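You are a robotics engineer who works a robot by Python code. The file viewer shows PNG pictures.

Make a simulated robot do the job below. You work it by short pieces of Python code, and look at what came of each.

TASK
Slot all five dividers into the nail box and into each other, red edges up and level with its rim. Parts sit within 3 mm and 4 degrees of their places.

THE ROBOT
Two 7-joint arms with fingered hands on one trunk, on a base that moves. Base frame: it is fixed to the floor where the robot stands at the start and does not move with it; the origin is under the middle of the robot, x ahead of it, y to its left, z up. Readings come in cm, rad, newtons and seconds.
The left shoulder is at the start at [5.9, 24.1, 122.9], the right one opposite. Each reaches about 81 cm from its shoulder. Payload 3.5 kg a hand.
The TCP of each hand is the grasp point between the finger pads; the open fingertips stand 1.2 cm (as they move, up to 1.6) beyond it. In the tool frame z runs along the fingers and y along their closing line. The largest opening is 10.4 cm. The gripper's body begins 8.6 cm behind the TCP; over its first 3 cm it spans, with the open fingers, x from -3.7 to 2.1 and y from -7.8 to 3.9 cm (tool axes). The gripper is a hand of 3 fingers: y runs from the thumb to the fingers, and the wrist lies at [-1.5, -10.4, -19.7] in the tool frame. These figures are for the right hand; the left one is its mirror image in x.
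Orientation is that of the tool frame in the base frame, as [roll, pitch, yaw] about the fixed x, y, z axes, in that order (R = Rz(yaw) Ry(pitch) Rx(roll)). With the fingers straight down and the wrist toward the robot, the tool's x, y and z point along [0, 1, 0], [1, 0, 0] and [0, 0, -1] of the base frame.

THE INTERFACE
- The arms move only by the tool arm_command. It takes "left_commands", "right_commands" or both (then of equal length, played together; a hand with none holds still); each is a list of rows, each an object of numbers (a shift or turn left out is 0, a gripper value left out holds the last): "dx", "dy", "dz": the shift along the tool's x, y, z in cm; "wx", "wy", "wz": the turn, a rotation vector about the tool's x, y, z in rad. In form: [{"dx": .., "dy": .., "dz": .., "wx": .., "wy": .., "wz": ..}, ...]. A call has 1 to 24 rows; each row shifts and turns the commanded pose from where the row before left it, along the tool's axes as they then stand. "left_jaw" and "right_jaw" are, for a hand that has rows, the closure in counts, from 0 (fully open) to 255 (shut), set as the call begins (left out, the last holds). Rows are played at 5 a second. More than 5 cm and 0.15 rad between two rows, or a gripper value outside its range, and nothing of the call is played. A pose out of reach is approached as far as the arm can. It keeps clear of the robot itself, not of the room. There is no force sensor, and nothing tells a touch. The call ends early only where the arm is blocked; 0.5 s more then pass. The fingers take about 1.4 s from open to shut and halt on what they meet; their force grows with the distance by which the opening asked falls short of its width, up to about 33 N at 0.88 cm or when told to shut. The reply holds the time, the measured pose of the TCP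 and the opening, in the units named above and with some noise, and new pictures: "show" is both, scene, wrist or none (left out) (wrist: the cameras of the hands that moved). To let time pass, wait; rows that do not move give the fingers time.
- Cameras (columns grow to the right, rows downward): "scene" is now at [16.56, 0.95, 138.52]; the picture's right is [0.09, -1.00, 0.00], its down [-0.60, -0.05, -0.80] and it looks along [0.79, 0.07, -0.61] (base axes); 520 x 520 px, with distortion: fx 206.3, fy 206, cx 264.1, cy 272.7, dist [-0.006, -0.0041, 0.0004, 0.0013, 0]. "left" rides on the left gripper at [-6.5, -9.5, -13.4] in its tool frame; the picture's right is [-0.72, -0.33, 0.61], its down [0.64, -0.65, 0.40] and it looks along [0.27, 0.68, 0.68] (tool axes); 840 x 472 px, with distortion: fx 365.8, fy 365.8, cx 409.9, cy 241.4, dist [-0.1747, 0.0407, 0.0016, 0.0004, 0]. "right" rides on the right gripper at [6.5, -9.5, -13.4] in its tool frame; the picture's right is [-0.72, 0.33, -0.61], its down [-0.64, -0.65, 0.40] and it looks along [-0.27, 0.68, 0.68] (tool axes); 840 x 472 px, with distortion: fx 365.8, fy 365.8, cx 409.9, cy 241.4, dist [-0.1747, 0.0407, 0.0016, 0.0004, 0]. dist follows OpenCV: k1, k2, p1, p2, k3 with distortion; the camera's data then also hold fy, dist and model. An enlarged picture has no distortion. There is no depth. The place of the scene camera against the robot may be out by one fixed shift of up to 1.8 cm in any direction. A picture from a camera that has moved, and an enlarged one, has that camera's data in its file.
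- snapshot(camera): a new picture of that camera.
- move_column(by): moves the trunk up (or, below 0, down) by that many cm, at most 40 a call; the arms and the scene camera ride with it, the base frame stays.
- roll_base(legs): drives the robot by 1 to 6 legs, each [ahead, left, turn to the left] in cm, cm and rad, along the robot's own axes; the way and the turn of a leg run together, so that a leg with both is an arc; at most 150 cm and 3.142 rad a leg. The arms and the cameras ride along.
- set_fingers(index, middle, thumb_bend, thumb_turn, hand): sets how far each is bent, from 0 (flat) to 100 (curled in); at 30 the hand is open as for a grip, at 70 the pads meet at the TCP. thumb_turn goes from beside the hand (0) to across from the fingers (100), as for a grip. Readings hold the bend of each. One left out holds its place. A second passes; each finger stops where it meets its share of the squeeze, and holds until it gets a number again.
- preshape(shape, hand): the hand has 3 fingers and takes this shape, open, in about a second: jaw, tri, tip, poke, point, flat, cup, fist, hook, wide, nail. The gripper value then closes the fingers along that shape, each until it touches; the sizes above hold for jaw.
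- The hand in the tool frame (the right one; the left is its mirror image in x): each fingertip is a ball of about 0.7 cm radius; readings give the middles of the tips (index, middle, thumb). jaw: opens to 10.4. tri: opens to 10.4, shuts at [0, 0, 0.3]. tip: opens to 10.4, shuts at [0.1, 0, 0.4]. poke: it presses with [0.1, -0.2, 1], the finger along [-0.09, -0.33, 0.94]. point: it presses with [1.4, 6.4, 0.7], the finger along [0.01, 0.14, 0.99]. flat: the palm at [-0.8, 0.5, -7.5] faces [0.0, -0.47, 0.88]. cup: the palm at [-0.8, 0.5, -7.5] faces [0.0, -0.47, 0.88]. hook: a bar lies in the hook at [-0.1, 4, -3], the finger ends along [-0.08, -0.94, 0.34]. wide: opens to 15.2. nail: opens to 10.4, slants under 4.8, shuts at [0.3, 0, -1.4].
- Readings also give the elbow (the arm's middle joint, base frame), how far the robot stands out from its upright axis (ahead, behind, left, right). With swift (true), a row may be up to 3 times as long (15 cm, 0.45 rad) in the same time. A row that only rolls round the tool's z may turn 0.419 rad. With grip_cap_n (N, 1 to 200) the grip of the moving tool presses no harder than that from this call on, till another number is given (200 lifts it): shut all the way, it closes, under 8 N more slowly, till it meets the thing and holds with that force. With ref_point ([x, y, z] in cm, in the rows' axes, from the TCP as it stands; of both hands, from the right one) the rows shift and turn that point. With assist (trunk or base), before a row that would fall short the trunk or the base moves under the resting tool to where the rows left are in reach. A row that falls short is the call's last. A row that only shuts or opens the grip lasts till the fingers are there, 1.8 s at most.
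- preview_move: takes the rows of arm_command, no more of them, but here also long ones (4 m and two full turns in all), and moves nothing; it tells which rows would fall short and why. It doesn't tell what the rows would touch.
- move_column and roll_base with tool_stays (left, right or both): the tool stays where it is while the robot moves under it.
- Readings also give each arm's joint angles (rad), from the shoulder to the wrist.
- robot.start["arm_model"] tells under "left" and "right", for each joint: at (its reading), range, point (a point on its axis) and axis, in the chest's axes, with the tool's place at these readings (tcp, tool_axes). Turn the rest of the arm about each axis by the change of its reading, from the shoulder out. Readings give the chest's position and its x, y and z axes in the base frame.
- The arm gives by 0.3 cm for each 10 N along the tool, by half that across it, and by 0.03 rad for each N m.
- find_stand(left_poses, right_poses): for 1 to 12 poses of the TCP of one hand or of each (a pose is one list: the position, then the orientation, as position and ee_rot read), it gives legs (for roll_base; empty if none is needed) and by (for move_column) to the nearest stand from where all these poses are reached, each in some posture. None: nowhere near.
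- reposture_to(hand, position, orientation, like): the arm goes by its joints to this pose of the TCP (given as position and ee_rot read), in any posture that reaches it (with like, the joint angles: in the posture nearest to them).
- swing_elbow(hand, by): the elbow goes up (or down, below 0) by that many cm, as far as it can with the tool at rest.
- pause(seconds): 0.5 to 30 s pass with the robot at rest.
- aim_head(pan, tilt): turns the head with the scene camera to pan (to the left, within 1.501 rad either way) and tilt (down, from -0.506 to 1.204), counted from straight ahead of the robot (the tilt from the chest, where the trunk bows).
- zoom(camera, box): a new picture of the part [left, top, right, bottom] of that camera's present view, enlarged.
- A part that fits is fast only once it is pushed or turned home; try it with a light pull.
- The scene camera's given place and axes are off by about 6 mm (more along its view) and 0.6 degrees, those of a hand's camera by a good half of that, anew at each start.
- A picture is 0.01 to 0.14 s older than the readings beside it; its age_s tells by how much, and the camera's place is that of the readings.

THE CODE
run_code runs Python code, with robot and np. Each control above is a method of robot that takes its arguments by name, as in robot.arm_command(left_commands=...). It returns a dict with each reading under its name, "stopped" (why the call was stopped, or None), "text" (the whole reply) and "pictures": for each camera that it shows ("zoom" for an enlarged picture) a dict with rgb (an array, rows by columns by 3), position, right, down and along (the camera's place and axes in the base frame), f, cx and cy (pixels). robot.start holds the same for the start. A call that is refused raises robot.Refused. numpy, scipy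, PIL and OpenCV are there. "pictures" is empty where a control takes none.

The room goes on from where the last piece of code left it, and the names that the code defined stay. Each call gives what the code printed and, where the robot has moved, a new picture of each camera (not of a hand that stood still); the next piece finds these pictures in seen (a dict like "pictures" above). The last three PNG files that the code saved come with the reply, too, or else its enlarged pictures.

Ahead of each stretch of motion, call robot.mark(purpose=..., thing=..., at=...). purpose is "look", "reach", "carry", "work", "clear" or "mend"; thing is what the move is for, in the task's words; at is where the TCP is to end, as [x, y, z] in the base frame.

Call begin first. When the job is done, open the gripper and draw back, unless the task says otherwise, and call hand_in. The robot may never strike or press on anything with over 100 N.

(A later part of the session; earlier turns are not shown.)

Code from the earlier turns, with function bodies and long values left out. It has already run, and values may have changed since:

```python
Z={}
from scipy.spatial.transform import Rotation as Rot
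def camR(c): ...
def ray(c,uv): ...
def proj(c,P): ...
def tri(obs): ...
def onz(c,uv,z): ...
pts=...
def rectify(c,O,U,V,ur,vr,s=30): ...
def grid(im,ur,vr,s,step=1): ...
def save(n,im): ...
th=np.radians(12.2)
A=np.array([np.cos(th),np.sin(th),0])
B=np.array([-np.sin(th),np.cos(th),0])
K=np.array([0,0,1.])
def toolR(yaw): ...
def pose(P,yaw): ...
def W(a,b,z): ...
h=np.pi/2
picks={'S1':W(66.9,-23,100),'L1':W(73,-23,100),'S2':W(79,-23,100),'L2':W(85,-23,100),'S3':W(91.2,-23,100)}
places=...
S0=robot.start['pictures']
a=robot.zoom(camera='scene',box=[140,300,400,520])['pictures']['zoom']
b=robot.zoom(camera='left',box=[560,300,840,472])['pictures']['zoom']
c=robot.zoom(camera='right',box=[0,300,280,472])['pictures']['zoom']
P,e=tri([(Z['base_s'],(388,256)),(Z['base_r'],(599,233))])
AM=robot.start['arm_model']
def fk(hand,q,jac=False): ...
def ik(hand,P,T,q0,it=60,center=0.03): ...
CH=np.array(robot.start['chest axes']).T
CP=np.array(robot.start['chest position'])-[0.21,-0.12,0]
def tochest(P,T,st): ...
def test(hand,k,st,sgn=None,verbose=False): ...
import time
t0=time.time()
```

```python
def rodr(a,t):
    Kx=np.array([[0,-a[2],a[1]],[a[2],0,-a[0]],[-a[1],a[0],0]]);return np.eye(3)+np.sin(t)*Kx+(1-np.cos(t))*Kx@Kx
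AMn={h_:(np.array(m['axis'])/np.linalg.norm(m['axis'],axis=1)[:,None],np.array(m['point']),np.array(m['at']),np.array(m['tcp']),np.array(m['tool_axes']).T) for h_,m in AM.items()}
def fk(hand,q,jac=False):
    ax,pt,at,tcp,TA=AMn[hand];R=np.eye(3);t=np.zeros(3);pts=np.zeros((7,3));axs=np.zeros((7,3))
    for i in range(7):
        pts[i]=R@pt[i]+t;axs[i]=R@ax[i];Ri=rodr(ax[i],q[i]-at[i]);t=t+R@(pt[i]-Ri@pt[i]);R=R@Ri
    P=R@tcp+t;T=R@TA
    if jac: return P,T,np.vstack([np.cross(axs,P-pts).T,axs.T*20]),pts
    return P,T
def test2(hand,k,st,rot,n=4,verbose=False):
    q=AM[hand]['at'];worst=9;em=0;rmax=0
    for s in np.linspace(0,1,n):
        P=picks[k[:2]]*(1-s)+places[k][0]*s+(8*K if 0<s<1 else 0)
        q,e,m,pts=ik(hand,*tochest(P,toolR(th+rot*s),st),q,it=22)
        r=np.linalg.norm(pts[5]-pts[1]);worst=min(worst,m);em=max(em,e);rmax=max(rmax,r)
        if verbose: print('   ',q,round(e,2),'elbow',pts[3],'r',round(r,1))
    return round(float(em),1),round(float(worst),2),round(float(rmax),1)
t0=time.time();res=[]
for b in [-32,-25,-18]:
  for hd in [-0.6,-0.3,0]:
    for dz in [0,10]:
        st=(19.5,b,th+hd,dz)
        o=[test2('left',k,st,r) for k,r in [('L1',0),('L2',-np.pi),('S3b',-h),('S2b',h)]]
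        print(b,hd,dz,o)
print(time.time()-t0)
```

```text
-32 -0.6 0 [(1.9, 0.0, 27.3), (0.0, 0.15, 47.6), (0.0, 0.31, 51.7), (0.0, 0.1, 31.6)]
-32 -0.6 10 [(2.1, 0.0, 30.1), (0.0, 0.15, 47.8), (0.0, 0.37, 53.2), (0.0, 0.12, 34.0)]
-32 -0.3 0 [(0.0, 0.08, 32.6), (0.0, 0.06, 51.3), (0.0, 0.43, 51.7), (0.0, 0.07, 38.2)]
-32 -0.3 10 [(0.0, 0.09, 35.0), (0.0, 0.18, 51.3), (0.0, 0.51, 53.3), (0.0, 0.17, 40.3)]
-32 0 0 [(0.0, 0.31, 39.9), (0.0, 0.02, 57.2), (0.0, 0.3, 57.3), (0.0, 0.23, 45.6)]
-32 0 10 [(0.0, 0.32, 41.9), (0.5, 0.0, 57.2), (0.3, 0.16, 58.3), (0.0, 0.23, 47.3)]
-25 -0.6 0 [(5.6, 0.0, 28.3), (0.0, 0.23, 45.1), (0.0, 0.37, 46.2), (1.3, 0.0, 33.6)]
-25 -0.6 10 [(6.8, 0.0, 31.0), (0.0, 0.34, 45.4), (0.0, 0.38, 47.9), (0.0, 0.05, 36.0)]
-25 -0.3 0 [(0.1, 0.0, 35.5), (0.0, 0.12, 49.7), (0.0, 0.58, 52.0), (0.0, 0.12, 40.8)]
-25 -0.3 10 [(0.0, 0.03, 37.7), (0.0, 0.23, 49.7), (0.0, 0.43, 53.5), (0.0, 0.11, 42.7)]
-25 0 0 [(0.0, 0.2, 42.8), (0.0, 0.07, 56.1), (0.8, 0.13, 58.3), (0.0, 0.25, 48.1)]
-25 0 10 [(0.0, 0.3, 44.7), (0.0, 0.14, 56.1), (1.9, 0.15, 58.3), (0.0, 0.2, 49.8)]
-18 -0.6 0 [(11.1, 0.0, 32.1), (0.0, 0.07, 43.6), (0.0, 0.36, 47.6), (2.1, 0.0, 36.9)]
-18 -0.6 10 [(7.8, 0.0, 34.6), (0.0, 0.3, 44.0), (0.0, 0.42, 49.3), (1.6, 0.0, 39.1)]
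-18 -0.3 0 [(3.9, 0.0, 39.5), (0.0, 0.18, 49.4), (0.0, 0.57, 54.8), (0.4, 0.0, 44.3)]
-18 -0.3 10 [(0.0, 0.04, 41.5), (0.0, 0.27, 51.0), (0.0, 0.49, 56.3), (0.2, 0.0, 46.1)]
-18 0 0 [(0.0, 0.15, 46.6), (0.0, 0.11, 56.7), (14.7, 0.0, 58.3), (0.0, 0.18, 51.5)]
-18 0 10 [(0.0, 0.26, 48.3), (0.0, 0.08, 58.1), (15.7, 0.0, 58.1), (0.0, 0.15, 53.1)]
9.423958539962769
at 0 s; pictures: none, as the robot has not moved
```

```python
src=r'''
import numpy as np, cv2
from scipy.spatial.transform import Rotation as Rot
from scipy.optimize import least_squares
from scipy.ndimage import map_coordinates, gaussian_filter
# object frames: x=u (right), y=v (back), z=w (up); top at w=0
DIM=dict(Lu=15.05,Lv=10.5,wall=1.2,Hb=5.8,H=5.0,t=0.5,LL=14.35,LS=9.8,g=0.65,gd=0.6,u1=-8.2,u2=-1.15,u3=7.05,v1=-4.35,v2=1.72,sd=2.5)
def slots(name,D):
    u1,u2,u3,v1,v2=[D[k] for k in ['u1','u2','u3','v1','v2']]
    return {'L1':[(u1,1),(u2,1),(u3,1)],'L2':[(-u3,1),(-u2,-1),(-u1,1)],'S1':[(-v2,1),(-v1,-1)],'S2':[(v1,-1),(v2,-1)],'S3':[(-v2,-1),(-v1,-1)]}[name]
def spans(a,b,cuts,m):
    out=[];x=a
    for c in sorted(cuts): out.append((x,c-m));x=c+m
    out.append((x,b));return out
X,Y,Zv=np.eye(3)
def model(name,D):
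    """edges (p,q,n1,n2,kind), solids (lo,hi)"""
    E=[];S=[]
    if name=='box':
        Lu,Lv,w,Hb,H,g,gd=[D[k] for k in ['Lu','Lv','wall','Hb','H','g','gd']]
        us=[D['u1'],D['u2'],D['u3']];vs=[D['v1'],D['v2']]
        for s in (-1,1):
            E.append(((-Lu+.2,s*Lv,0),(Lu-.2,s*Lv,0),Zv,s*Y,'o'));E.append(((s*Lu,-Lv+.2,0),(s*Lu,Lv-.2,0),Zv,s*X,'o'))
            E.append(((-Lu+.2,s*Lv,-Hb),(Lu-.2,s*Lv,-Hb),-Zv,s*Y,'o'));E.append(((s*Lu,-Lv+.2,-Hb),(s*Lu,Lv-.2,-Hb),-Zv,s*X,'o'))
            for s2 in (-1,1): E.append(((s*Lu,s2*Lv,-.2),(s*Lu,s2*Lv,-Hb+.2),s*X,s2*Y,'o'))
            for a,b in spans(-Lu+w+.2,Lu-w-.2,us,.7): E.append(((a,s*(Lv-w),0),(b,s*(Lv-w),0),Zv,-s*Y,'i'))
            for a,b in spans(-Lv+w+.2,Lv-w-.2,vs,.7): E.append(((s*(Lu-w),a,0),(s*(Lu-w),b,0),Zv,-s*X,'i'))
            for u in us:
                for s2 in (-1,1): E.append(((u+s2*g/2,s*(Lv-w),-.8),(u+s2*g/2,s*(Lv-w),-H+.3),-s*Y,-s2*X,'g'))
            for v in vs:
                for s2 in (-1,1): E.append(((s*(Lu-w),v+s2*g/2,-.8),(s*(Lu-w),v+s2*g/2,-H+.3),-s*X,-s2*Y,'g'))
            a,b=sorted([s*Lv,s*(Lv-w)]);S.append(((-Lu,a,-Hb),(Lu,b,0)))
            a,b=sorted([s*Lu,s*(Lu-w)]);S.append(((a,-Lv,-Hb),(b,Lv,0)))
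        S.append(((-Lu,-Lv,-Hb),(Lu,Lv,-H)))
    else:
        L=D['LL'] if name[0]=='L' else D['LS'];H,t,g,sd=D['H'],D['t']/2,D['g']/2,D['sd'];sl=slots(name,D)
        for s in (-1,1):
            for a,b in spans(-L+.15,L-.15,[c for c,d in sl if d>0],g+.35): E.append(((a,s*t,0),(b,s*t,0),Zv,s*Y,'r'))
            for a,b in spans(-L+.35,L-.35,[c for c,d in sl if d<0],g+.35): E.append(((a,s*t,-H),(b,s*t,-H),-Zv,s*Y,'b'))
            for s2 in (-1,1): E.append(((s2*L,s*t,-.25),(s2*L,s*t,-H+.35),s2*X,s*Y,'e'))
            for c,d in sl:
                z0,z1=(-.4,-sd+.15) if d>0 else (-H+sd-.15,-H+.4)
                for s2 in (-1,1): E.append(((c+s2*g,s*t,z0),(c+s2*g,s*t,z1),-s2*X,s*Y,'s'))
        for a,b in spans(-L,L,[c for c,d in sl],g): S.append(((a,-t,-H),(b,t,0)))
        for c,d in sl: S.append(((c-g,-t,-H if d>0 else -H+sd),(c+g,t,-sd if d>0 else 0)))
    return E,S
def camR(c): return np.array([c['right'],c['down'],c['along']],float)
def orth(M):
    u,s,v=np.linalg.svd(M);return u@v
def projq(c,q):
    x=q[:,0]/q[:,2];y=q[:,1]/q[:,2]
    if c.get('dist') is not None:
        k1,k2,p1,p2,k3=c['dist'];r2=x*x+y*y;g=1+k1*r2+k2*r2*r2+k3*r2**3
        x,y=x*g+2*p1*x*y+p2*(r2+2*x*x),y*g+p1*(r2+2*y*y)+2*p2*x*y
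    return np.c_[c['f']*x+c['cx'],c.get('fy',c['f'])*y+c['cy']]
def hidden(C,P,objs,D):
    hid=np.zeros(len(P),bool)
    for n,(R,t) in objs.items():
        o=R.T@(C-t);d=(P-t)@R-o;d=np.where(np.abs(d)<1e-9,1e-9,d)
        for lo,hi in model(n,D)[1]:
            a=(np.array(lo)+.03-o)/d;b=(np.array(hi)-.03-o)/d
            t0=np.minimum(a,b).max(1);t1=np.maximum(a,b).min(1)
            hid|=(t0<t1)&(t0<0.999)&(t1>0)
    return hid
def samples(c,cp,objs,D,names,step=0.35):
    """visible edge samples: name, edge index, fraction"""
    Rc,C=cp;out=[]
    for n in names:
        R,t=objs[n];E,_=model(n,D);o=R.T@(C-t);ii=[];ff=[];sil=[]
        for i,(p,q,n1,n2,k) in enumerate(E):
            p=np.array(p);q=np.array(q);v=o-(p+q)/2;v/=np.linalg.norm(v);a,b=v@n1,v@n2
            if max(a,b)<0.03: continue
            if k=='g' and a<0.05: continue
            si=min(a,b)<0
            if k in 'es' and (not si): continue
            if k in 'ers' and si and max(a,b)<0.08: continue
            m=max(2,int(np.linalg.norm(q-p)/step));ii+=[i]*m;ff+=list(np.linspace(0,1,m));sil+=[si]*m
        if not ii: continue
        ii=np.array(ii);ff=np.array(ff);sil=np.array(sil)
        P0=np.array([e[0] for e in E]);P1=np.array([e[1] for e in E])
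        P=(P0[ii]+(P1-P0)[ii]*ff[:,None])@R.T+t;T=(P1-P0)[ii]@R.T;T/=np.linalg.norm(T,axis=1)[:,None]
        q=(P-C)@Rc.T;ok=(q[:,2]>3)&(np.hypot(q[:,0],q[:,1])<1.7*q[:,2]);uv=projq(c,q);uv2=projq(c,(P+.05*T-C)@Rc.T)
        hh,ww=c['rgb'].shape[:2];ok&=(uv[:,0]>6)&(uv[:,0]<ww-7)&(uv[:,1]>6)&(uv[:,1]<hh-7)
        ok&=~hidden(C,P,objs,D)
        tt=uv2-uv;tt/=np.linalg.norm(tt,axis=1)[:,None]+1e-12
        kind=np.array([E[i][4] for i in ii])
        out.append(dict(n=n,i=ii[ok],f=ff[ok],uv=uv[ok],nn=np.c_[-tt[:,1],tt[:,0]][ok],kind=kind[ok],sil=sil[ok],scale=(c['f']/q[:,2])[ok]))
    return out
def search(c,s,rad):
    """strongest edge along the normal within rad cm"""
    if '_g' not in c: c['_g']=[gaussian_filter(c['rgb'][...,k].astype(np.float32),0.7) for k in range(3)]
    N=len(s['uv'])
    if N==0: return s
    rp=np.maximum(rad*s['scale'],1.6);M=int(np.ceil(rp.max()))+3;d=np.arange(-M,M+.01,.5);tt=np.c_[s['nn'][:,1],-s['nn'][:,0]]
    prof=0
    for o in (-2,-1,0,1,2):
        q=s['uv'][:,None]+d[None,:,None]*s['nn'][:,None]+o*tt[:,None]
        prof=prof+np.stack([map_coordinates(g,[q[...,1],q[...,0]],order=1,mode='nearest') for g in c['_g']],-1)/5
    g=np.linalg.norm(prof[:,2:]-prof[:,:-2],axis=2);dd=d[1:-1]
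    red=np.clip(prof[...,0]-1.45*prof[...,1],0,None);gr=np.abs(red[:,2:]-red[:,:-2])
    isr=(s['kind']=='r')[:,None];g=np.where(isr,np.where(gr>0.25*gr.max(1,keepdims=True),g,0.3*g),g)
    pk=np.zeros_like(g,bool);pk[:,1:-1]=(g[:,1:-1]>=g[:,2:])&(g[:,1:-1]>g[:,:-2])
    sc=np.where(pk&(np.abs(dd)[None]<=rp[:,None]),g*np.exp(-0.7*(dd[None]/rp[:,None])**2),0)
    j=np.clip(sc.argmax(1),1,len(dd)-2);r=np.arange(N);a,b,e=g[r,j-1],g[r,j],g[r,j+1]
    off=dd[j]+0.5*np.clip(0.5*(a-e)/np.minimum(a-2*b+e,-1e-6),-1,1)
    ok=(sc.max(1)>0)&(b>4.0)
    lo=prof[r,np.clip(j+1-4,0,len(d)-1)];hi=prof[r,np.clip(j+1+4,0,len(d)-1)]
    wood=lambda p:(p[:,0]>1.22*p[:,2]+4)
    ok&=wood(lo)|wood(hi)
    both=wood(lo)&wood(hi)
    ok&=both|s['sil']|(s['kind']=='r')
    ok&=(s['kind']!='r')|(red.max(1)>15)
    out={k:(v[ok] if k!='n' else v) for k,v in s.items()};out['m']=(s['uv']+off[:,None]*s['nn'])[ok];out['st']=b[ok];return out
def upd(p,x,cam=False):
    R,t=p;dR=Rot.from_rotvec(x[3:]).as_matrix()
    return ((R@dR.T) if cam else dR@R, t+x[:3])
def fit(views,cams,objs,D,free_c,free_o,free_d=(),use=None,rads=(0.3,0.2,0.12,0.08),cprior=None,oprior=None,verbose=True,kinds=None):
    """views: list of (picture, camera key). cams: key -> (R rows, position). priors: key -> (pose, sd cm, sd rad)"""
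    cams=dict(cams);objs=dict(objs);D=dict(D);use=use or list(objs);cprior=cprior or {};oprior=oprior or {}
    for rad in rads:
        obs=[]
        for c,k in views:
            for s in samples(c,cams[k],objs,D,use):
                if kinds:
                    m=np.isin(s['kind'],list(kinds));s={a:(b[m] if a!='n' else b) for a,b in s.items()}
                s=search(c,s,rad)
                if len(s['uv']): obs.append((c,k,s))
        def unpack(x):
            cc=dict(cams);oo=dict(objs);DD=dict(D);j=0
            for k in free_c: cc[k]=upd(cams[k],x[j:j+6]*[1,1,1,.02,.02,.02],True);j+=6
            for k in free_o: oo[k]=upd(objs[k],x[j:j+6]*[1,1,1,.1,.1,.1]);j+=6
            for k in free_d: DD[k]=D[k]+x[j];j+=1
            return cc,oo,DD
        cache={}
        def res(x,raw=False):
            cc,oo,DD=unpack(x);out=[];key=tuple(DD.values())
            if key not in cache:
                cache[key]={n:tuple(np.array([e[j] for e in model(n,DD)[0]]) for j in (0,1)) for n in use}
            for c,k,s in obs:
                P0,P1=cache[key][s['n']];R,t=oo[s['n']];P=(P0[s['i']]+(P1-P0)[s['i']]*s['f'][:,None])@R.T+t
                r=((projq(c,(P-cc[k][1])@cc[k][0].T)-s['m'])*s['nn']).sum(1)
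                if raw: out.append(r/s['scale']);continue
                r=r/(np.hypot(0.45,0.012*s['scale'])+0.25*(rad-0.08)*s['scale'])
                out.append(np.sign(r)*np.sqrt(2*np.log1p(r*r/2))*0.4*np.minimum(1,s['st']/15)**.5)
            if raw: return out
            for k,(p,st,sr) in cprior.items():
                out+=[(cc[k][1]-p[1])/st,Rot.from_matrix(cc[k][0].T@p[0]).as_rotvec()/sr]
            for k,(p,st,sr) in oprior.items():
                out+=[(oo[k][1]-p[1])/st,Rot.from_matrix(oo[k][0]@p[0].T).as_rotvec()/sr]
            out.append(x*0.3)
            return np.concatenate(out)
        n=6*len(free_c)+6*len(free_o)+len(free_d)
        r=least_squares(res,np.zeros(n),method='lm',diff_step=None,max_nfev=12*(n+1),xtol=1e-5,ftol=1e-5)
        raw=res(r.x,True);cams,objs,D=unpack(r.x)
    if verbose:
        st={}
        for (c,k,s),e in zip(obs,raw): st.setdefault((k,s['n']),[]).append(e)
        print('; '.join('%s/%s n=%d %.2fmm'%(k,n,len(np.concatenate(v)),10*np.median(np.abs(np.concatenate(v)))) for (k,n),v in st.items()))
    try: sd=np.sqrt(np.diag(np.linalg.inv(r.jac.T@r.jac)))
    except Exception: sd=None
    return cams,objs,D,dict(obs=obs,raw=raw,sd=sd)
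def overlay(c,cp,objs,D,names=None,up=1,step=0.2):
    im=cv2.resize(np.ascontiguousarray(c['rgb']),None,fx=up,fy=up,interpolation=cv2.INTER_CUBIC)
    for s in samples(c,cp,objs,D,names or list(objs),step):
        for u in s['uv']: cv2.circle(im,tuple(np.round(((u+.5)*up-.5)*16).astype(int)),10,(0,255,255) if s['n']=='box' else (0,60,255),-1,cv2.LINE_AA,4)
    return im
def campose(c): return (orth(camR(c)),np.array(c['position'],float))
'''
open('efit.py','w').write(src);exec(src)
Rw=np.c_[-B,A,K]
objs={'box':(Rw,np.array([63.9,22.6,101.45]))}
for k,(p,q) in {'S1':([68.24,1.23],[72.34,-18.12]),'L1':([73.11,6.94],[79.26,-21.26]),'S2':([80.14,3.79],[84.21,-15.51]),'L2':([85.21,9.62],[91.28,-18.69]),'S3':([92.05,6.41],[96.19,-12.87])}.items():
    objs[k]=(Rw,np.r_[(np.array(p)+q)/2,101.25])
cams={'s':campose(Z['s1']),'r':campose(Z['r1']),'l':campose(Z['l1'])}
# coarse: bundle of the hand-picked corners
cor=[]
for k,v in pts.items():
    L=DIM['LL'] if k[0]=='L' else DIM['LS']
    for sg,a in zip((-1,1),v):
        for pic,ck,uv in zip(('s1','r1','l1'),'srl',a): cor.append((k,np.array([sg*L,0,0]),pic,ck,uv))
for p,a in zip([(15.05,10.5,0),(15.05,-10.5,0),(15.05,-10.5,-5.8)],[((446,134),(526,181),(388,34)),((469,286),(253,379),(573,132)),((470,343),(268,443),(596,170))]):
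    for pic,ck,uv in zip(('s2','r2','l2'),'srl',a): cor.append(('box',np.array(p),pic,ck,uv))
cor+=[('box',np.array([-15.05,10.5,0]),'s2','s',(110,154)),('box',np.array([-15.05,-10.5,0]),'s2','s',(30,319))]
on=list(objs)
def unp(x):
    cc={k:upd(cams[k],x[6*i:6*i+6],True) for i,k in enumerate('srl')}
    oo={k:upd(objs[k],np.r_[x[18+4*i:21+4*i],0,0,x[21+4*i]]) for i,k in enumerate(on)};return cc,oo
def rs(x):
    cc,oo=unp(x);o=[(projq(Z[pic],((oo[k][0]@p+oo[k][1]-cc[ck][1])@cc[ck][0].T)[None])[0]-uv)/1.5 for k,p,pic,ck,uv in cor]
    return np.r_[np.concatenate(o),x[:18]/np.r_[[.8]*3,[.008]*3,[.25]*3,[.005]*3,[.25]*3,[.005]*3]]
r=least_squares(rs,np.zeros(18+24));print(np.abs(r.fun).max(),r.x[:18].reshape(3,6)*[1,1,1,57,57,57])
cams0=dict(cams);cams,objs=unp(r.x)
views=[(Z[k],k[0]) for k in ['s1','s2','s3','r1','r2','r3','r4','l1','l2']]
cp={'s':(cams0['s'],.8,.008),'r':(cams0['r'],.25,.005),'l':(cams0['l'],.25,.005)}
t0=time.time()
cams,objs,D,info=fit(views,cams,objs,DIM,'srl',on,[k for k in DIM if k not in('gd','sd')],cprior=cp,rads=(0.2,0.15,0.1,0.08))
print(time.time()-t0,{k:round(float(v),3) for k,v in D.items()})
for k,(R,t) in objs.items(): print(k,t,np.degrees(Rot.from_matrix(Rw.T@R).as_rotvec()))
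for k in 'srl': print(k,cams[k][1]-cams0[k][1],np.degrees(Rot.from_matrix(cams[k][0].T@cams0[k][0]).as_rotvec()))
save('a.png',overlay(Z['r1'],cams['r'],objs,D,up=1.6));save('b.png',overlay(Z['r2'],cams['r'],objs,D,up=1.6));save('c.png',overlay(Z['s2'],cams['s'],objs,D,up=2))
```

```text
1.4010174198907428 [[ 0.15  0.39  0.4  -0.08  0.05  0.64]
 [-0.12  0.04 -0.04  0.11  0.25 -0.16]
 [ 0.11 -0.08 -0.   -0.06 -0.19 -0.  ]]
s/box n=1307 0.08mm; s/S1 n=179 0.11mm; s/L1 n=265 0.08mm; s/S2 n=140 0.09mm; s/L2 n=284 0.12mm; s/S3 n=141 0.15mm; r/box n=853 0.09mm; r/S1 n=488 0.05mm; r/L1 n=733 0.05mm; r/S2 n=499 0.09mm; r/L2 n=586 0.05mm; r/S3 n=246 0.09mm; l/box n=598 0.11mm; l/S1 n=200 0.06mm; l/L1 n=291 0.07mm; l/S2 n=187 0.08mm; l/L2 n=220 0.15mm; l/S3 n=140 0.19mm
21.735373497009277 {'Lu': 15.053, 'Lv': 10.522, 'wall': 1.194, 'Hb': 5.813, 'H': 5.083, 't': 0.557, 'LL': 14.202, 'LS': 9.702, 'g': 0.681, 'gd': 0.6, 'u1': -8.207, 'u2': -1.189, 'u3': 7.042, 'v1': -4.331, 'v2': 1.692, 'sd': 2.5}
box [ 63.6   23.   102.01] [0.08 0.02 0.13]
S1 [ 69.85  -8.41 101.8 ] [ 0.36 -0.16 -0.04]
L1 [ 75.72  -7.13 101.8 ] [ 0.42 -0.06  0.04]
S2 [ 81.56  -5.88 101.83] [0.68 0.13 0.26]
L2 [ 87.42  -4.59 101.83] [0.86 0.01 0.12]
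S3 [ 93.27  -3.32 101.83] [0.65 0.29 0.49]
s [0.12 0.4  0.51] [0.01 0.04 0.56]
r [-0.09 -0.03  0.06] [ 0.14  0.28 -0.05]
l [ 0.08 -0.01 -0.11] [-0.09 -0.29 -0.09]
at 0 s; pictures: a.png, b.png, c.png
```

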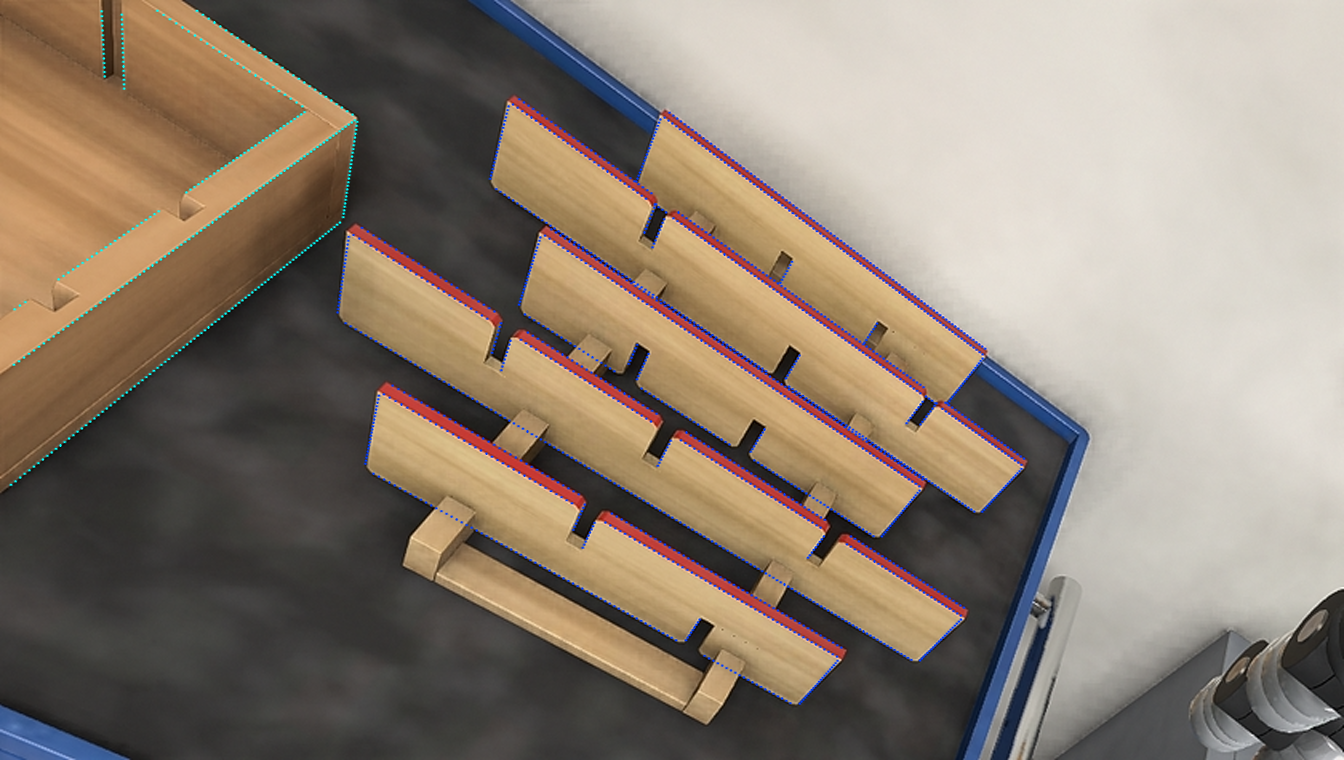

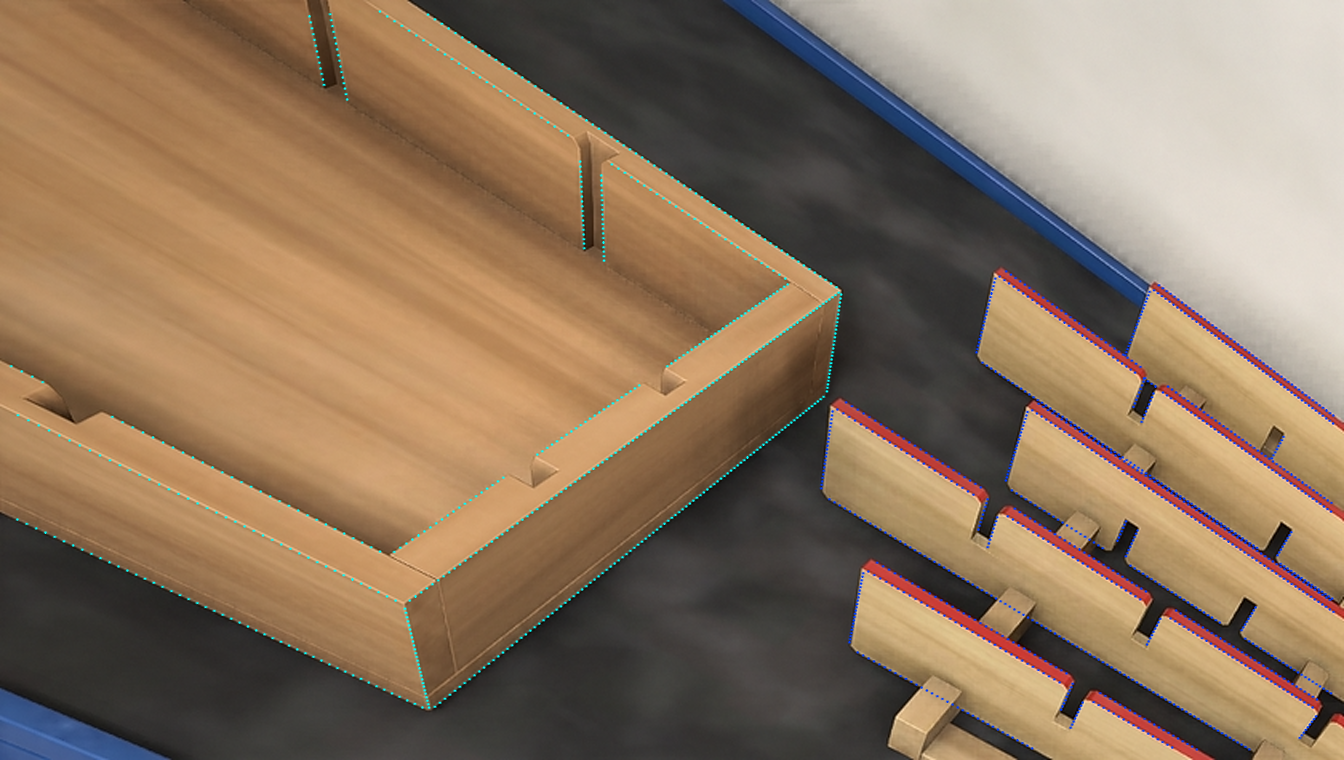

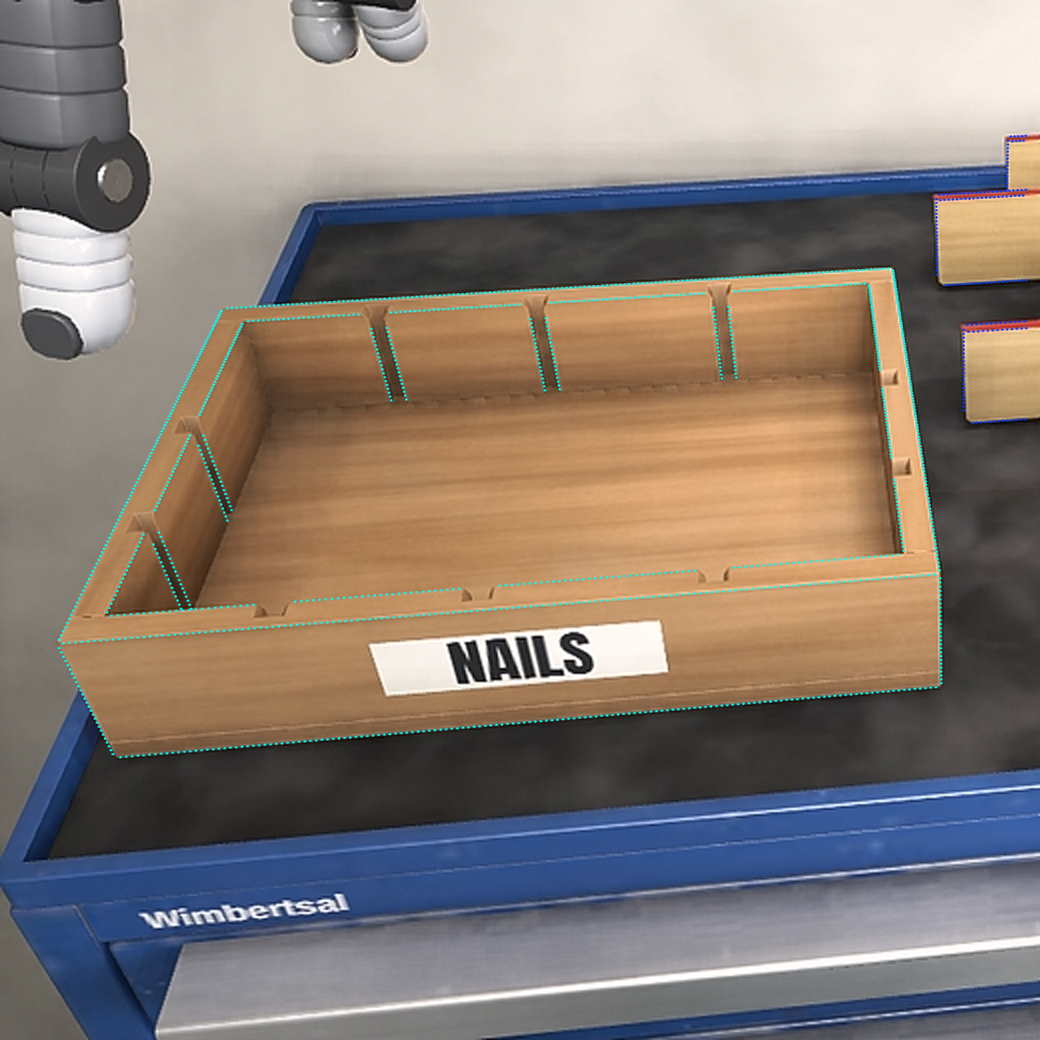

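```python
objs_start=dict(objs);cams_start=dict(cams);views_start=list(views)
robot.mark(purpose='reach',thing='long divider with three slots up',at=[67.5,-7.0,135.5])
r=robot.move_column(by=10);print(r['text']);last=r
CH=np.array(r['chest axes']).T;CP=np.array(r['chest position'])-np.r_[r['robot x, y, heading'][:2],0]
picks={k:objs[k][1]-1.7*K for k in ['S1','L1','S2','L2','S3']}
Rb,tb=objs['box']
places={'L1':(tb+Rb@[2.9,-4.33,-1.7],0),'S1':(tb+Rb@[-1.19,-1.3,-1.7],-h),'L2':(tb+Rb@[2.9,1.69,-1.7],-np.pi),'S2':(tb+Rb@[-8.2,-1.3,-1.7],h),'S3':(tb+Rb@[7.04,-1.3,-1.7],-h),'S2b':(tb+Rb@[7.04,-1.3,-1.7],h),'S3b':(tb+Rb@[-8.2,-1.3,-1.7],-h)}
for b in [-33,-29,-25]:
  for hd in [-0.3,-0.21,-0.1]:
        st=(19.5,b,th+hd,0)
        print(b,hd,[test2('left',k,st,places[k][1]) for k in ['L1','S1','L2','S3','S3b','S2','S2b']])
```

```text
time: 1.7
left_position: [42.47, 17.96, 135.51]
left_ee_rot: [-3.14, 0.001, 1.571]
left_grip_width: 10.35
left_shape: jaw
left_bend: [30.0, 30.0, 30.0, 97.0]
left_fingertips: [[-0.54, 5.82, 0.29], [1.1, 5.94, 0.4], [-0.04, -5.84, 0.18]]
left_joint angles: [1.756, 0.682, -0.909, 2.0, 1.323, -2.011, 1.131]
left_elbow: [27.97, 41.41, 138.13]
right_position: [49.32, -24.36, 139.78]
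right_ee_rot: [-3.137, 0.001, 1.569]
right_grip_width: 10.37
right_shape: jaw
right_bend: [30.0, 30.0, 30.0, 97.0]
right_fingertips: [[0.56, 5.81, 0.3], [-1.13, 5.91, 0.41], [-0.02, -5.9, 0.22]]
right_joint angles: [1.901, 0.744, -1.033, 1.627, -1.829, 1.861, -2.37]
right_elbow: [26.1, -42.8, 141.05]
trunk travel left (down, up): [-42.5, 32.9]
robot x, y, heading: [0.21, -0.12, 0.001]
stands out: [56.9, 24.0, 48.7, 50.3]
chest position: [1.83, -0.04, 133.2]
chest axes: [[0.9988, 0.0, -0.0494], [0.0, 1.0, 0.0001], [0.0494, -0.0001, 0.9988]]
head pan, tilt: [0.089, 0.651]
-33 -0.3 [(0.0, 0.15, 36.2), (0.0, 0.21, 50.5), (0.0, 0.11, 53.1), (0.0, 0.62, 52.7), (0.0, 0.37, 55.2), (0.0, 0.3, 41.5), (0.0, 0.2, 41.5)]
-33 -0.21 [(0.0, 0.22, 38.2), (0.0, 0.28, 51.5), (0.0, 0.06, 54.8), (0.0, 0.61, 54.8), (0.0, 0.36, 56.0), (0.0, 0.32, 43.6), (0.0, 0.21, 43.6)]
-33 -0.1 [(0.0, 0.31, 40.7), (0.0, 0.38, 53.0), (0.8, 0.0, 57.0), (0.0, 0.46, 57.4), (0.0, 0.32, 57.4), (0.0, 0.35, 46.2), (0.0, 0.24, 46.2)]
-29 -0.3 [(0.0, 0.11, 37.5), (0.0, 0.19, 48.1), (0.0, 0.19, 52.1), (0.0, 0.73, 53.6), (0.0, 0.44, 53.6), (0.0, 0.26, 42.7), (0.0, 0.16, 42.7)]
-29 -0.21 [(0.0, 0.18, 39.6), (0.0, 0.27, 49.2), (0.0, 0.16, 53.8), (0.0, 0.58, 55.7), (0.0, 0.43, 55.7), (0.0, 0.29, 44.8), (0.0, 0.18, 44.8)]
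-29 -0.1 [(0.0, 0.28, 42.1), (0.0, 0.37, 50.9), (0.0, 0.07, 56.1), (0.1, 0.2, 58.3), (0.1, 0.2, 58.3), (0.0, 0.33, 47.4), (0.0, 0.21, 47.4)]
-25 -0.3 [(0.0, 0.09, 39.2), (0.0, 0.19, 45.9), (0.0, 0.21, 51.4), (0.0, 0.64, 54.8), (0.0, 0.5, 54.8), (0.0, 0.24, 44.2), (0.0, 0.13, 44.2)]
-25 -0.21 [(0.0, 0.17, 41.3), (0.0, 0.27, 47.2), (0.0, 0.19, 53.2), (0.0, 0.47, 57.0), (0.0, 0.47, 57.0), (0.0, 0.27, 46.3), (0.0, 0.16, 46.3)]
-25 -0.1 [(0.0, 0.27, 43.8), (0.0, 0.38, 49.0), (0.0, 0.15, 55.6), (1.0, 0.16, 58.3), (1.0, 0.16, 58.3), (0.0, 0.29, 48.9), (0.0, 0.19, 48.9)]
at 2 s; pictures: scene, right, left
```

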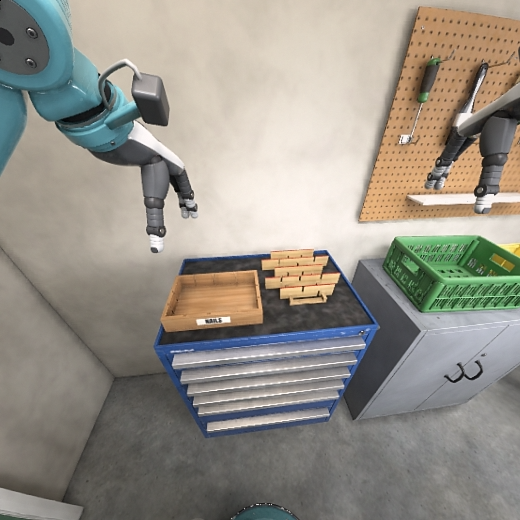

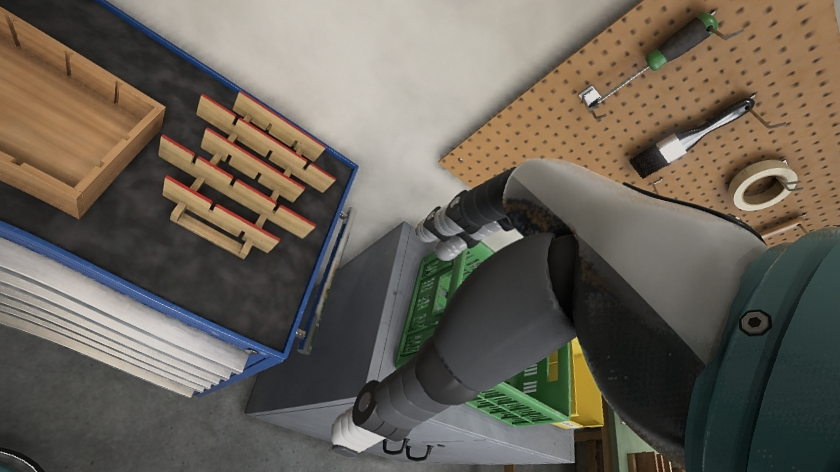

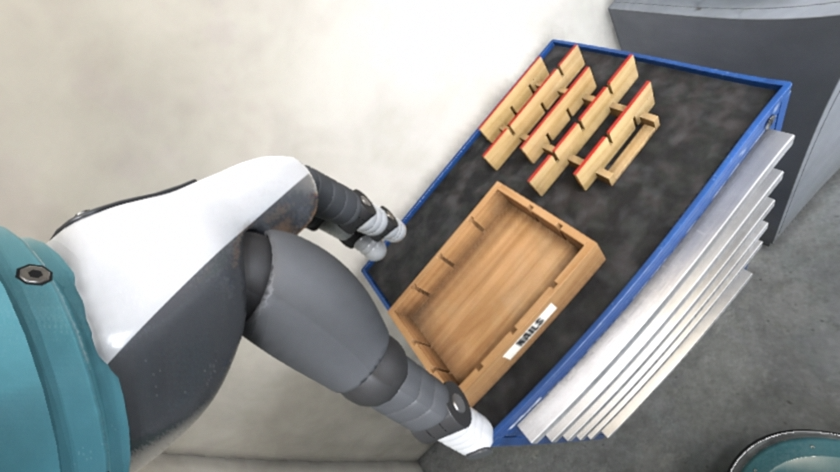

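```python
import os,glob
def quiet():
    pass
def corners(name,D=None):
    D=D or globals()['D']
    if name=='box': a,b,c=D['Lu'],D['Lv'],D['Hb']
    else: a,b,c=(D['LL'] if name[0]=='L' else D['LS']),.3,D['H']
    return np.array([[i*a,j*b,k] for i in np.linspace(-1,1,9) for j in np.linspace(-1,1,5) for k in (0,-c)])
def grab(cam,names,objs,base=None,tile=None,pad=8):
    base=base or robot.snapshot(camera=cam)['pictures'][cam]
    hh,ww=base['rgb'].shape[:2];P=np.vstack([corners(n)@objs[n][0].T+objs[n][1] for n in names])
    q=(P-base['position'])@camR(base).T;q=q[(q[:,2]>2)&(np.hypot(q[:,0],q[:,1])<1.9*q[:,2])];uv=projq(base,q)
    lo=np.clip(uv.min(0)-pad,0,[ww,hh]);hi=np.clip(uv.max(0)+pad,0,[ww,hh])
    tile=np.array(tile or ((120,120) if cam=='scene' else (400,226)));n=np.maximum(1,np.ceil((hi-lo)/tile-0.1)).astype(int);out=[]
    for i in range(n[0]):
        for j in range(n[1]):
            a=lo+(hi-lo)/n*[i,j];b=lo+(hi-lo)/n*[i+1,j+1]
            if not ((uv>a-15)&(uv<b+15)).all(1).any(): continue
            out.append(robot.zoom(camera=cam,box=[int(a[0]),int(a[1]),int(b[0]),int(b[1])])['pictures']['zoom'])
    return base,out
allv=['box','S1','L1','S2','L2','S3']
rec=[]
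def record(tag,names=allv,cams_=('scene','left')):
    o={'tag':tag}
    for c in cams_:
        r=robot.snapshot(camera=c);o[c]=grab(c,names,objs,r['pictures'][c]);o[c+'_r']={k:v for k,v in r.items() if k not in('pictures','text')}
    rec.append(o);return o
o=record('raised',cams_=('scene','left','right'));print([len(o[c][1]) for c in ('scene','left','right')]);print(o['left_r'])
robot.mark(purpose='reach',thing='long divider with three slots up',at=[67.8,-5.0,135.5])
r=robot.roll_base(legs=[[25.3,-23.0,0]]);print(r['text']);last=r
save('a.png',r['pictures']['scene']['rgb'])
```

```text
[2, 2, 2]
{'stopped': None, 'taken': ''}
time: 4.3
left_position: [67.7, -4.71, 135.61]
left_ee_rot: [3.142, 0.001, 1.573]
left_grip_width: 10.35
left_shape: jaw
left_bend: [30.0, 30.0, 30.0, 97.0]
left_fingertips: [[-0.54, 5.82, 0.29], [1.1, 5.94, 0.4], [-0.04, -5.84, 0.18]]
left_joint angles: [1.758, 0.681, -0.908, 1.998, 1.325, -2.011, 1.131]
left_elbow: [53.4, 18.54, 138.42]
right_position: [74.66, -47.08, 140.0]
right_ee_rot: [-3.137, 0.001, 1.571]
right_grip_width: 10.37
right_shape: jaw
right_bend: [30.0, 30.0, 30.0, 97.0]
right_fingertips: [[0.56, 5.81, 0.3], [-1.13, 5.91, 0.41], [-0.02, -5.9, 0.22]]
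right_joint angles: [1.904, 0.742, -1.033, 1.623, -1.829, 1.864, -2.372]
right_elbow: [51.55, -65.19, 141.25]
trunk travel left (down, up): [-42.6, 32.8]
robot x, y, heading: [25.4, -22.87, -0.001]
stands out: [57.0, 24.0, 48.6, 50.3]
chest position: [26.98, -22.74, 133.11]
chest axes: [[0.9988, 0.0014, -0.0496], [-0.0014, 1.0, 0.0004], [0.0496, -0.0003, 0.9988]]
head pan, tilt: [0.089, 0.651]
at 4 s; pictures: scene, right, left, a.png
```

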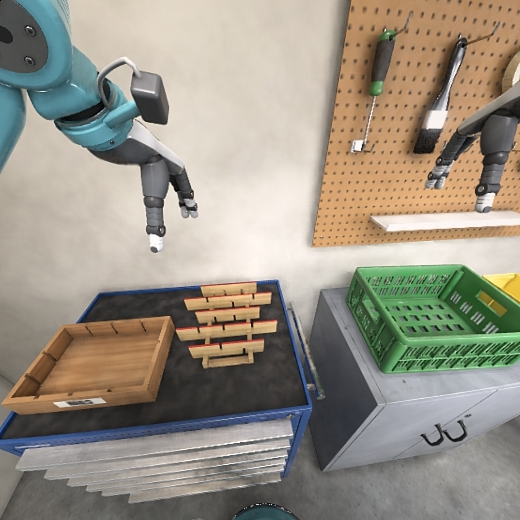

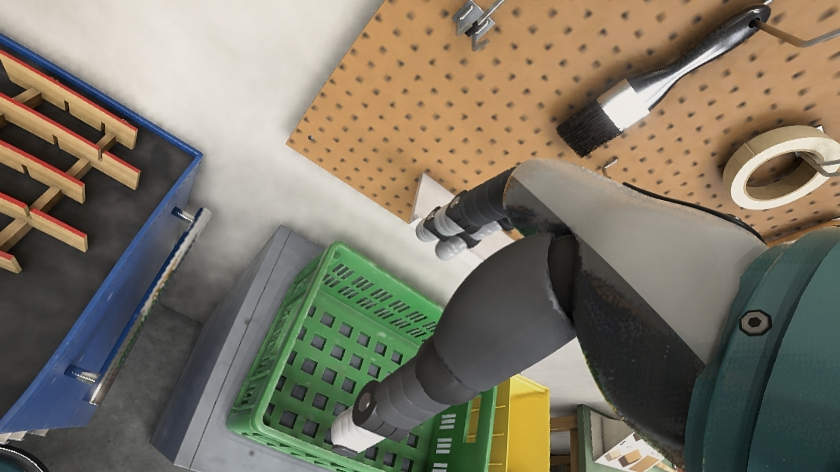

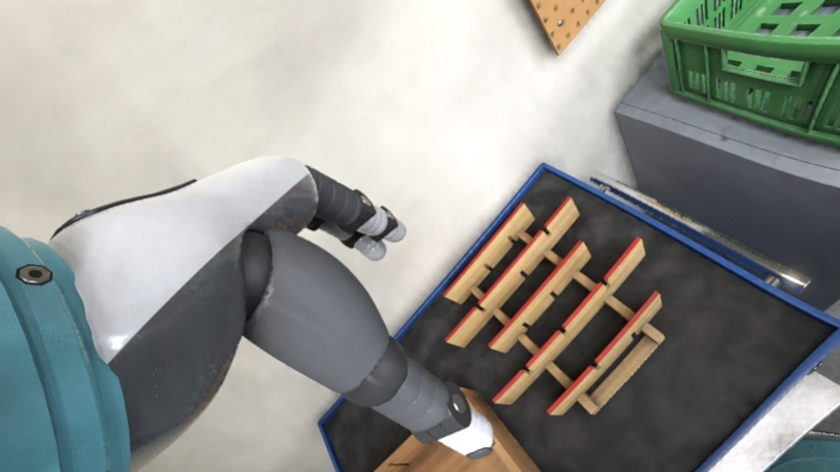

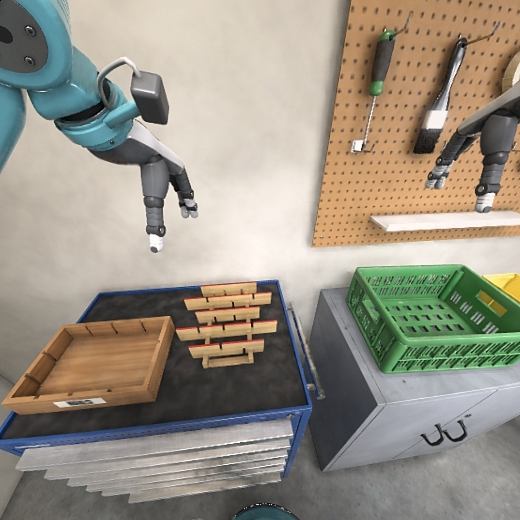

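```python
robot.mark(purpose='look',thing='nail box and dividers',at=[67.7,-4.7,135.6])
r=robot.aim_head(pan=0.8,tilt=0.78);last=r
o=record('stand',cams_=('scene','left'))
def mount_apply(c,M):
    R,p=campose(c);return (M[0]@R,p+R.T@M[1])
def mount_of(c,cp):
    R,p=campose(c);return (cp[0]@R.T,R@(cp[1]-p))
MT={'scene':mount_of(Z['s1'],cams['s']),'left':mount_of(Z['l1'],cams['l']),'right':mount_of(Z['r1'],cams['r'])}
def show_mount(M): return M[1].round(2),np.degrees(Rot.from_matrix(M[0]).as_rotvec()).round(2)
for k in MT: print(k,show_mount(MT[k]))
for o in rec:
  for c in ('scene','left','right'):
    if c not in o: continue
    b,zs=o[c];p0=mount_apply(b,MT[c])
    cc,_,_,inf=fit([(z,c) for z in zs],{c:p0},objs,D,[c],[],rads=(0.6,0.4,0.25,0.12,0.08),cprior={c:(p0,1,.02)})
    o[c+'_p']=cc[c];print(o['tag'],c,show_mount(mount_of(b,cc[c])))
o=rec[-1]
save('a.png',overlay(o['scene'][0],o['scene_p'],objs,D,up=2,step=.5));save('b.png',overlay(o['left'][1][-1],o['left_p'],objs,D,up=1.5))
```

```text
scene (array([-0.38, -0.5 , -0.19]), array([0.04, 0.45, 0.33]))
left (array([ 0.05, -0.01,  0.13]), array([-0.29,  0.09,  0.08]))
right (array([ 0.03,  0.06, -0.1 ]), array([ 0.19,  0.24, -0.06]))
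scene/box n=715 0.08mm; scene/S1 n=181 0.10mm; scene/L1 n=208 0.10mm; scene/S2 n=146 0.07mm; scene/L2 n=208 0.06mm; scene/S3 n=138 0.14mm
raised scene (array([-0.39, -0.57, -0.24]), array([0.07, 0.45, 0.3 ]))
left/box n=694 0.12mm; left/S1 n=188 0.10mm; left/L1 n=250 0.09mm; left/S2 n=185 0.16mm; left/L2 n=263 0.23mm; left/S3 n=188 0.31mm
raised left (array([ 0.02, -0.17, -0.18]), array([-0.13,  0.04,  0.11]))
right/box n=699 0.09mm; right/S1 n=210 0.11mm; right/L1 n=373 0.09mm; right/S2 n=338 0.11mm; right/L2 n=496 0.14mm; right/S3 n=363 0.20mm
raised right (array([-0.11,  0.09, -0.11]), array([ 0.06,  0.13, -0.17]))
scene/box n=801 0.06mm; scene/S1 n=180 0.04mm; scene/L1 n=257 0.04mm; scene/S2 n=182 0.07mm; scene/L2 n=261 0.06mm; scene/S3 n=146 0.11mm
stand scene (array([ 0.02, -0.77,  0.04]), array([0.04, 0.52, 0.29]))
left/S1 n=237 0.17mm; left/L1 n=323 0.16mm; left/S2 n=258 0.19mm; left/L2 n=324 0.18mm; left/S3 n=180 0.29mm; left/box n=246 0.15mm
stand left (array([ 0.44, -0.05,  0.17]), array([-0.17,  0.33, -0.01]))
at 6 s; pictures: scene, a.png, b.png
```

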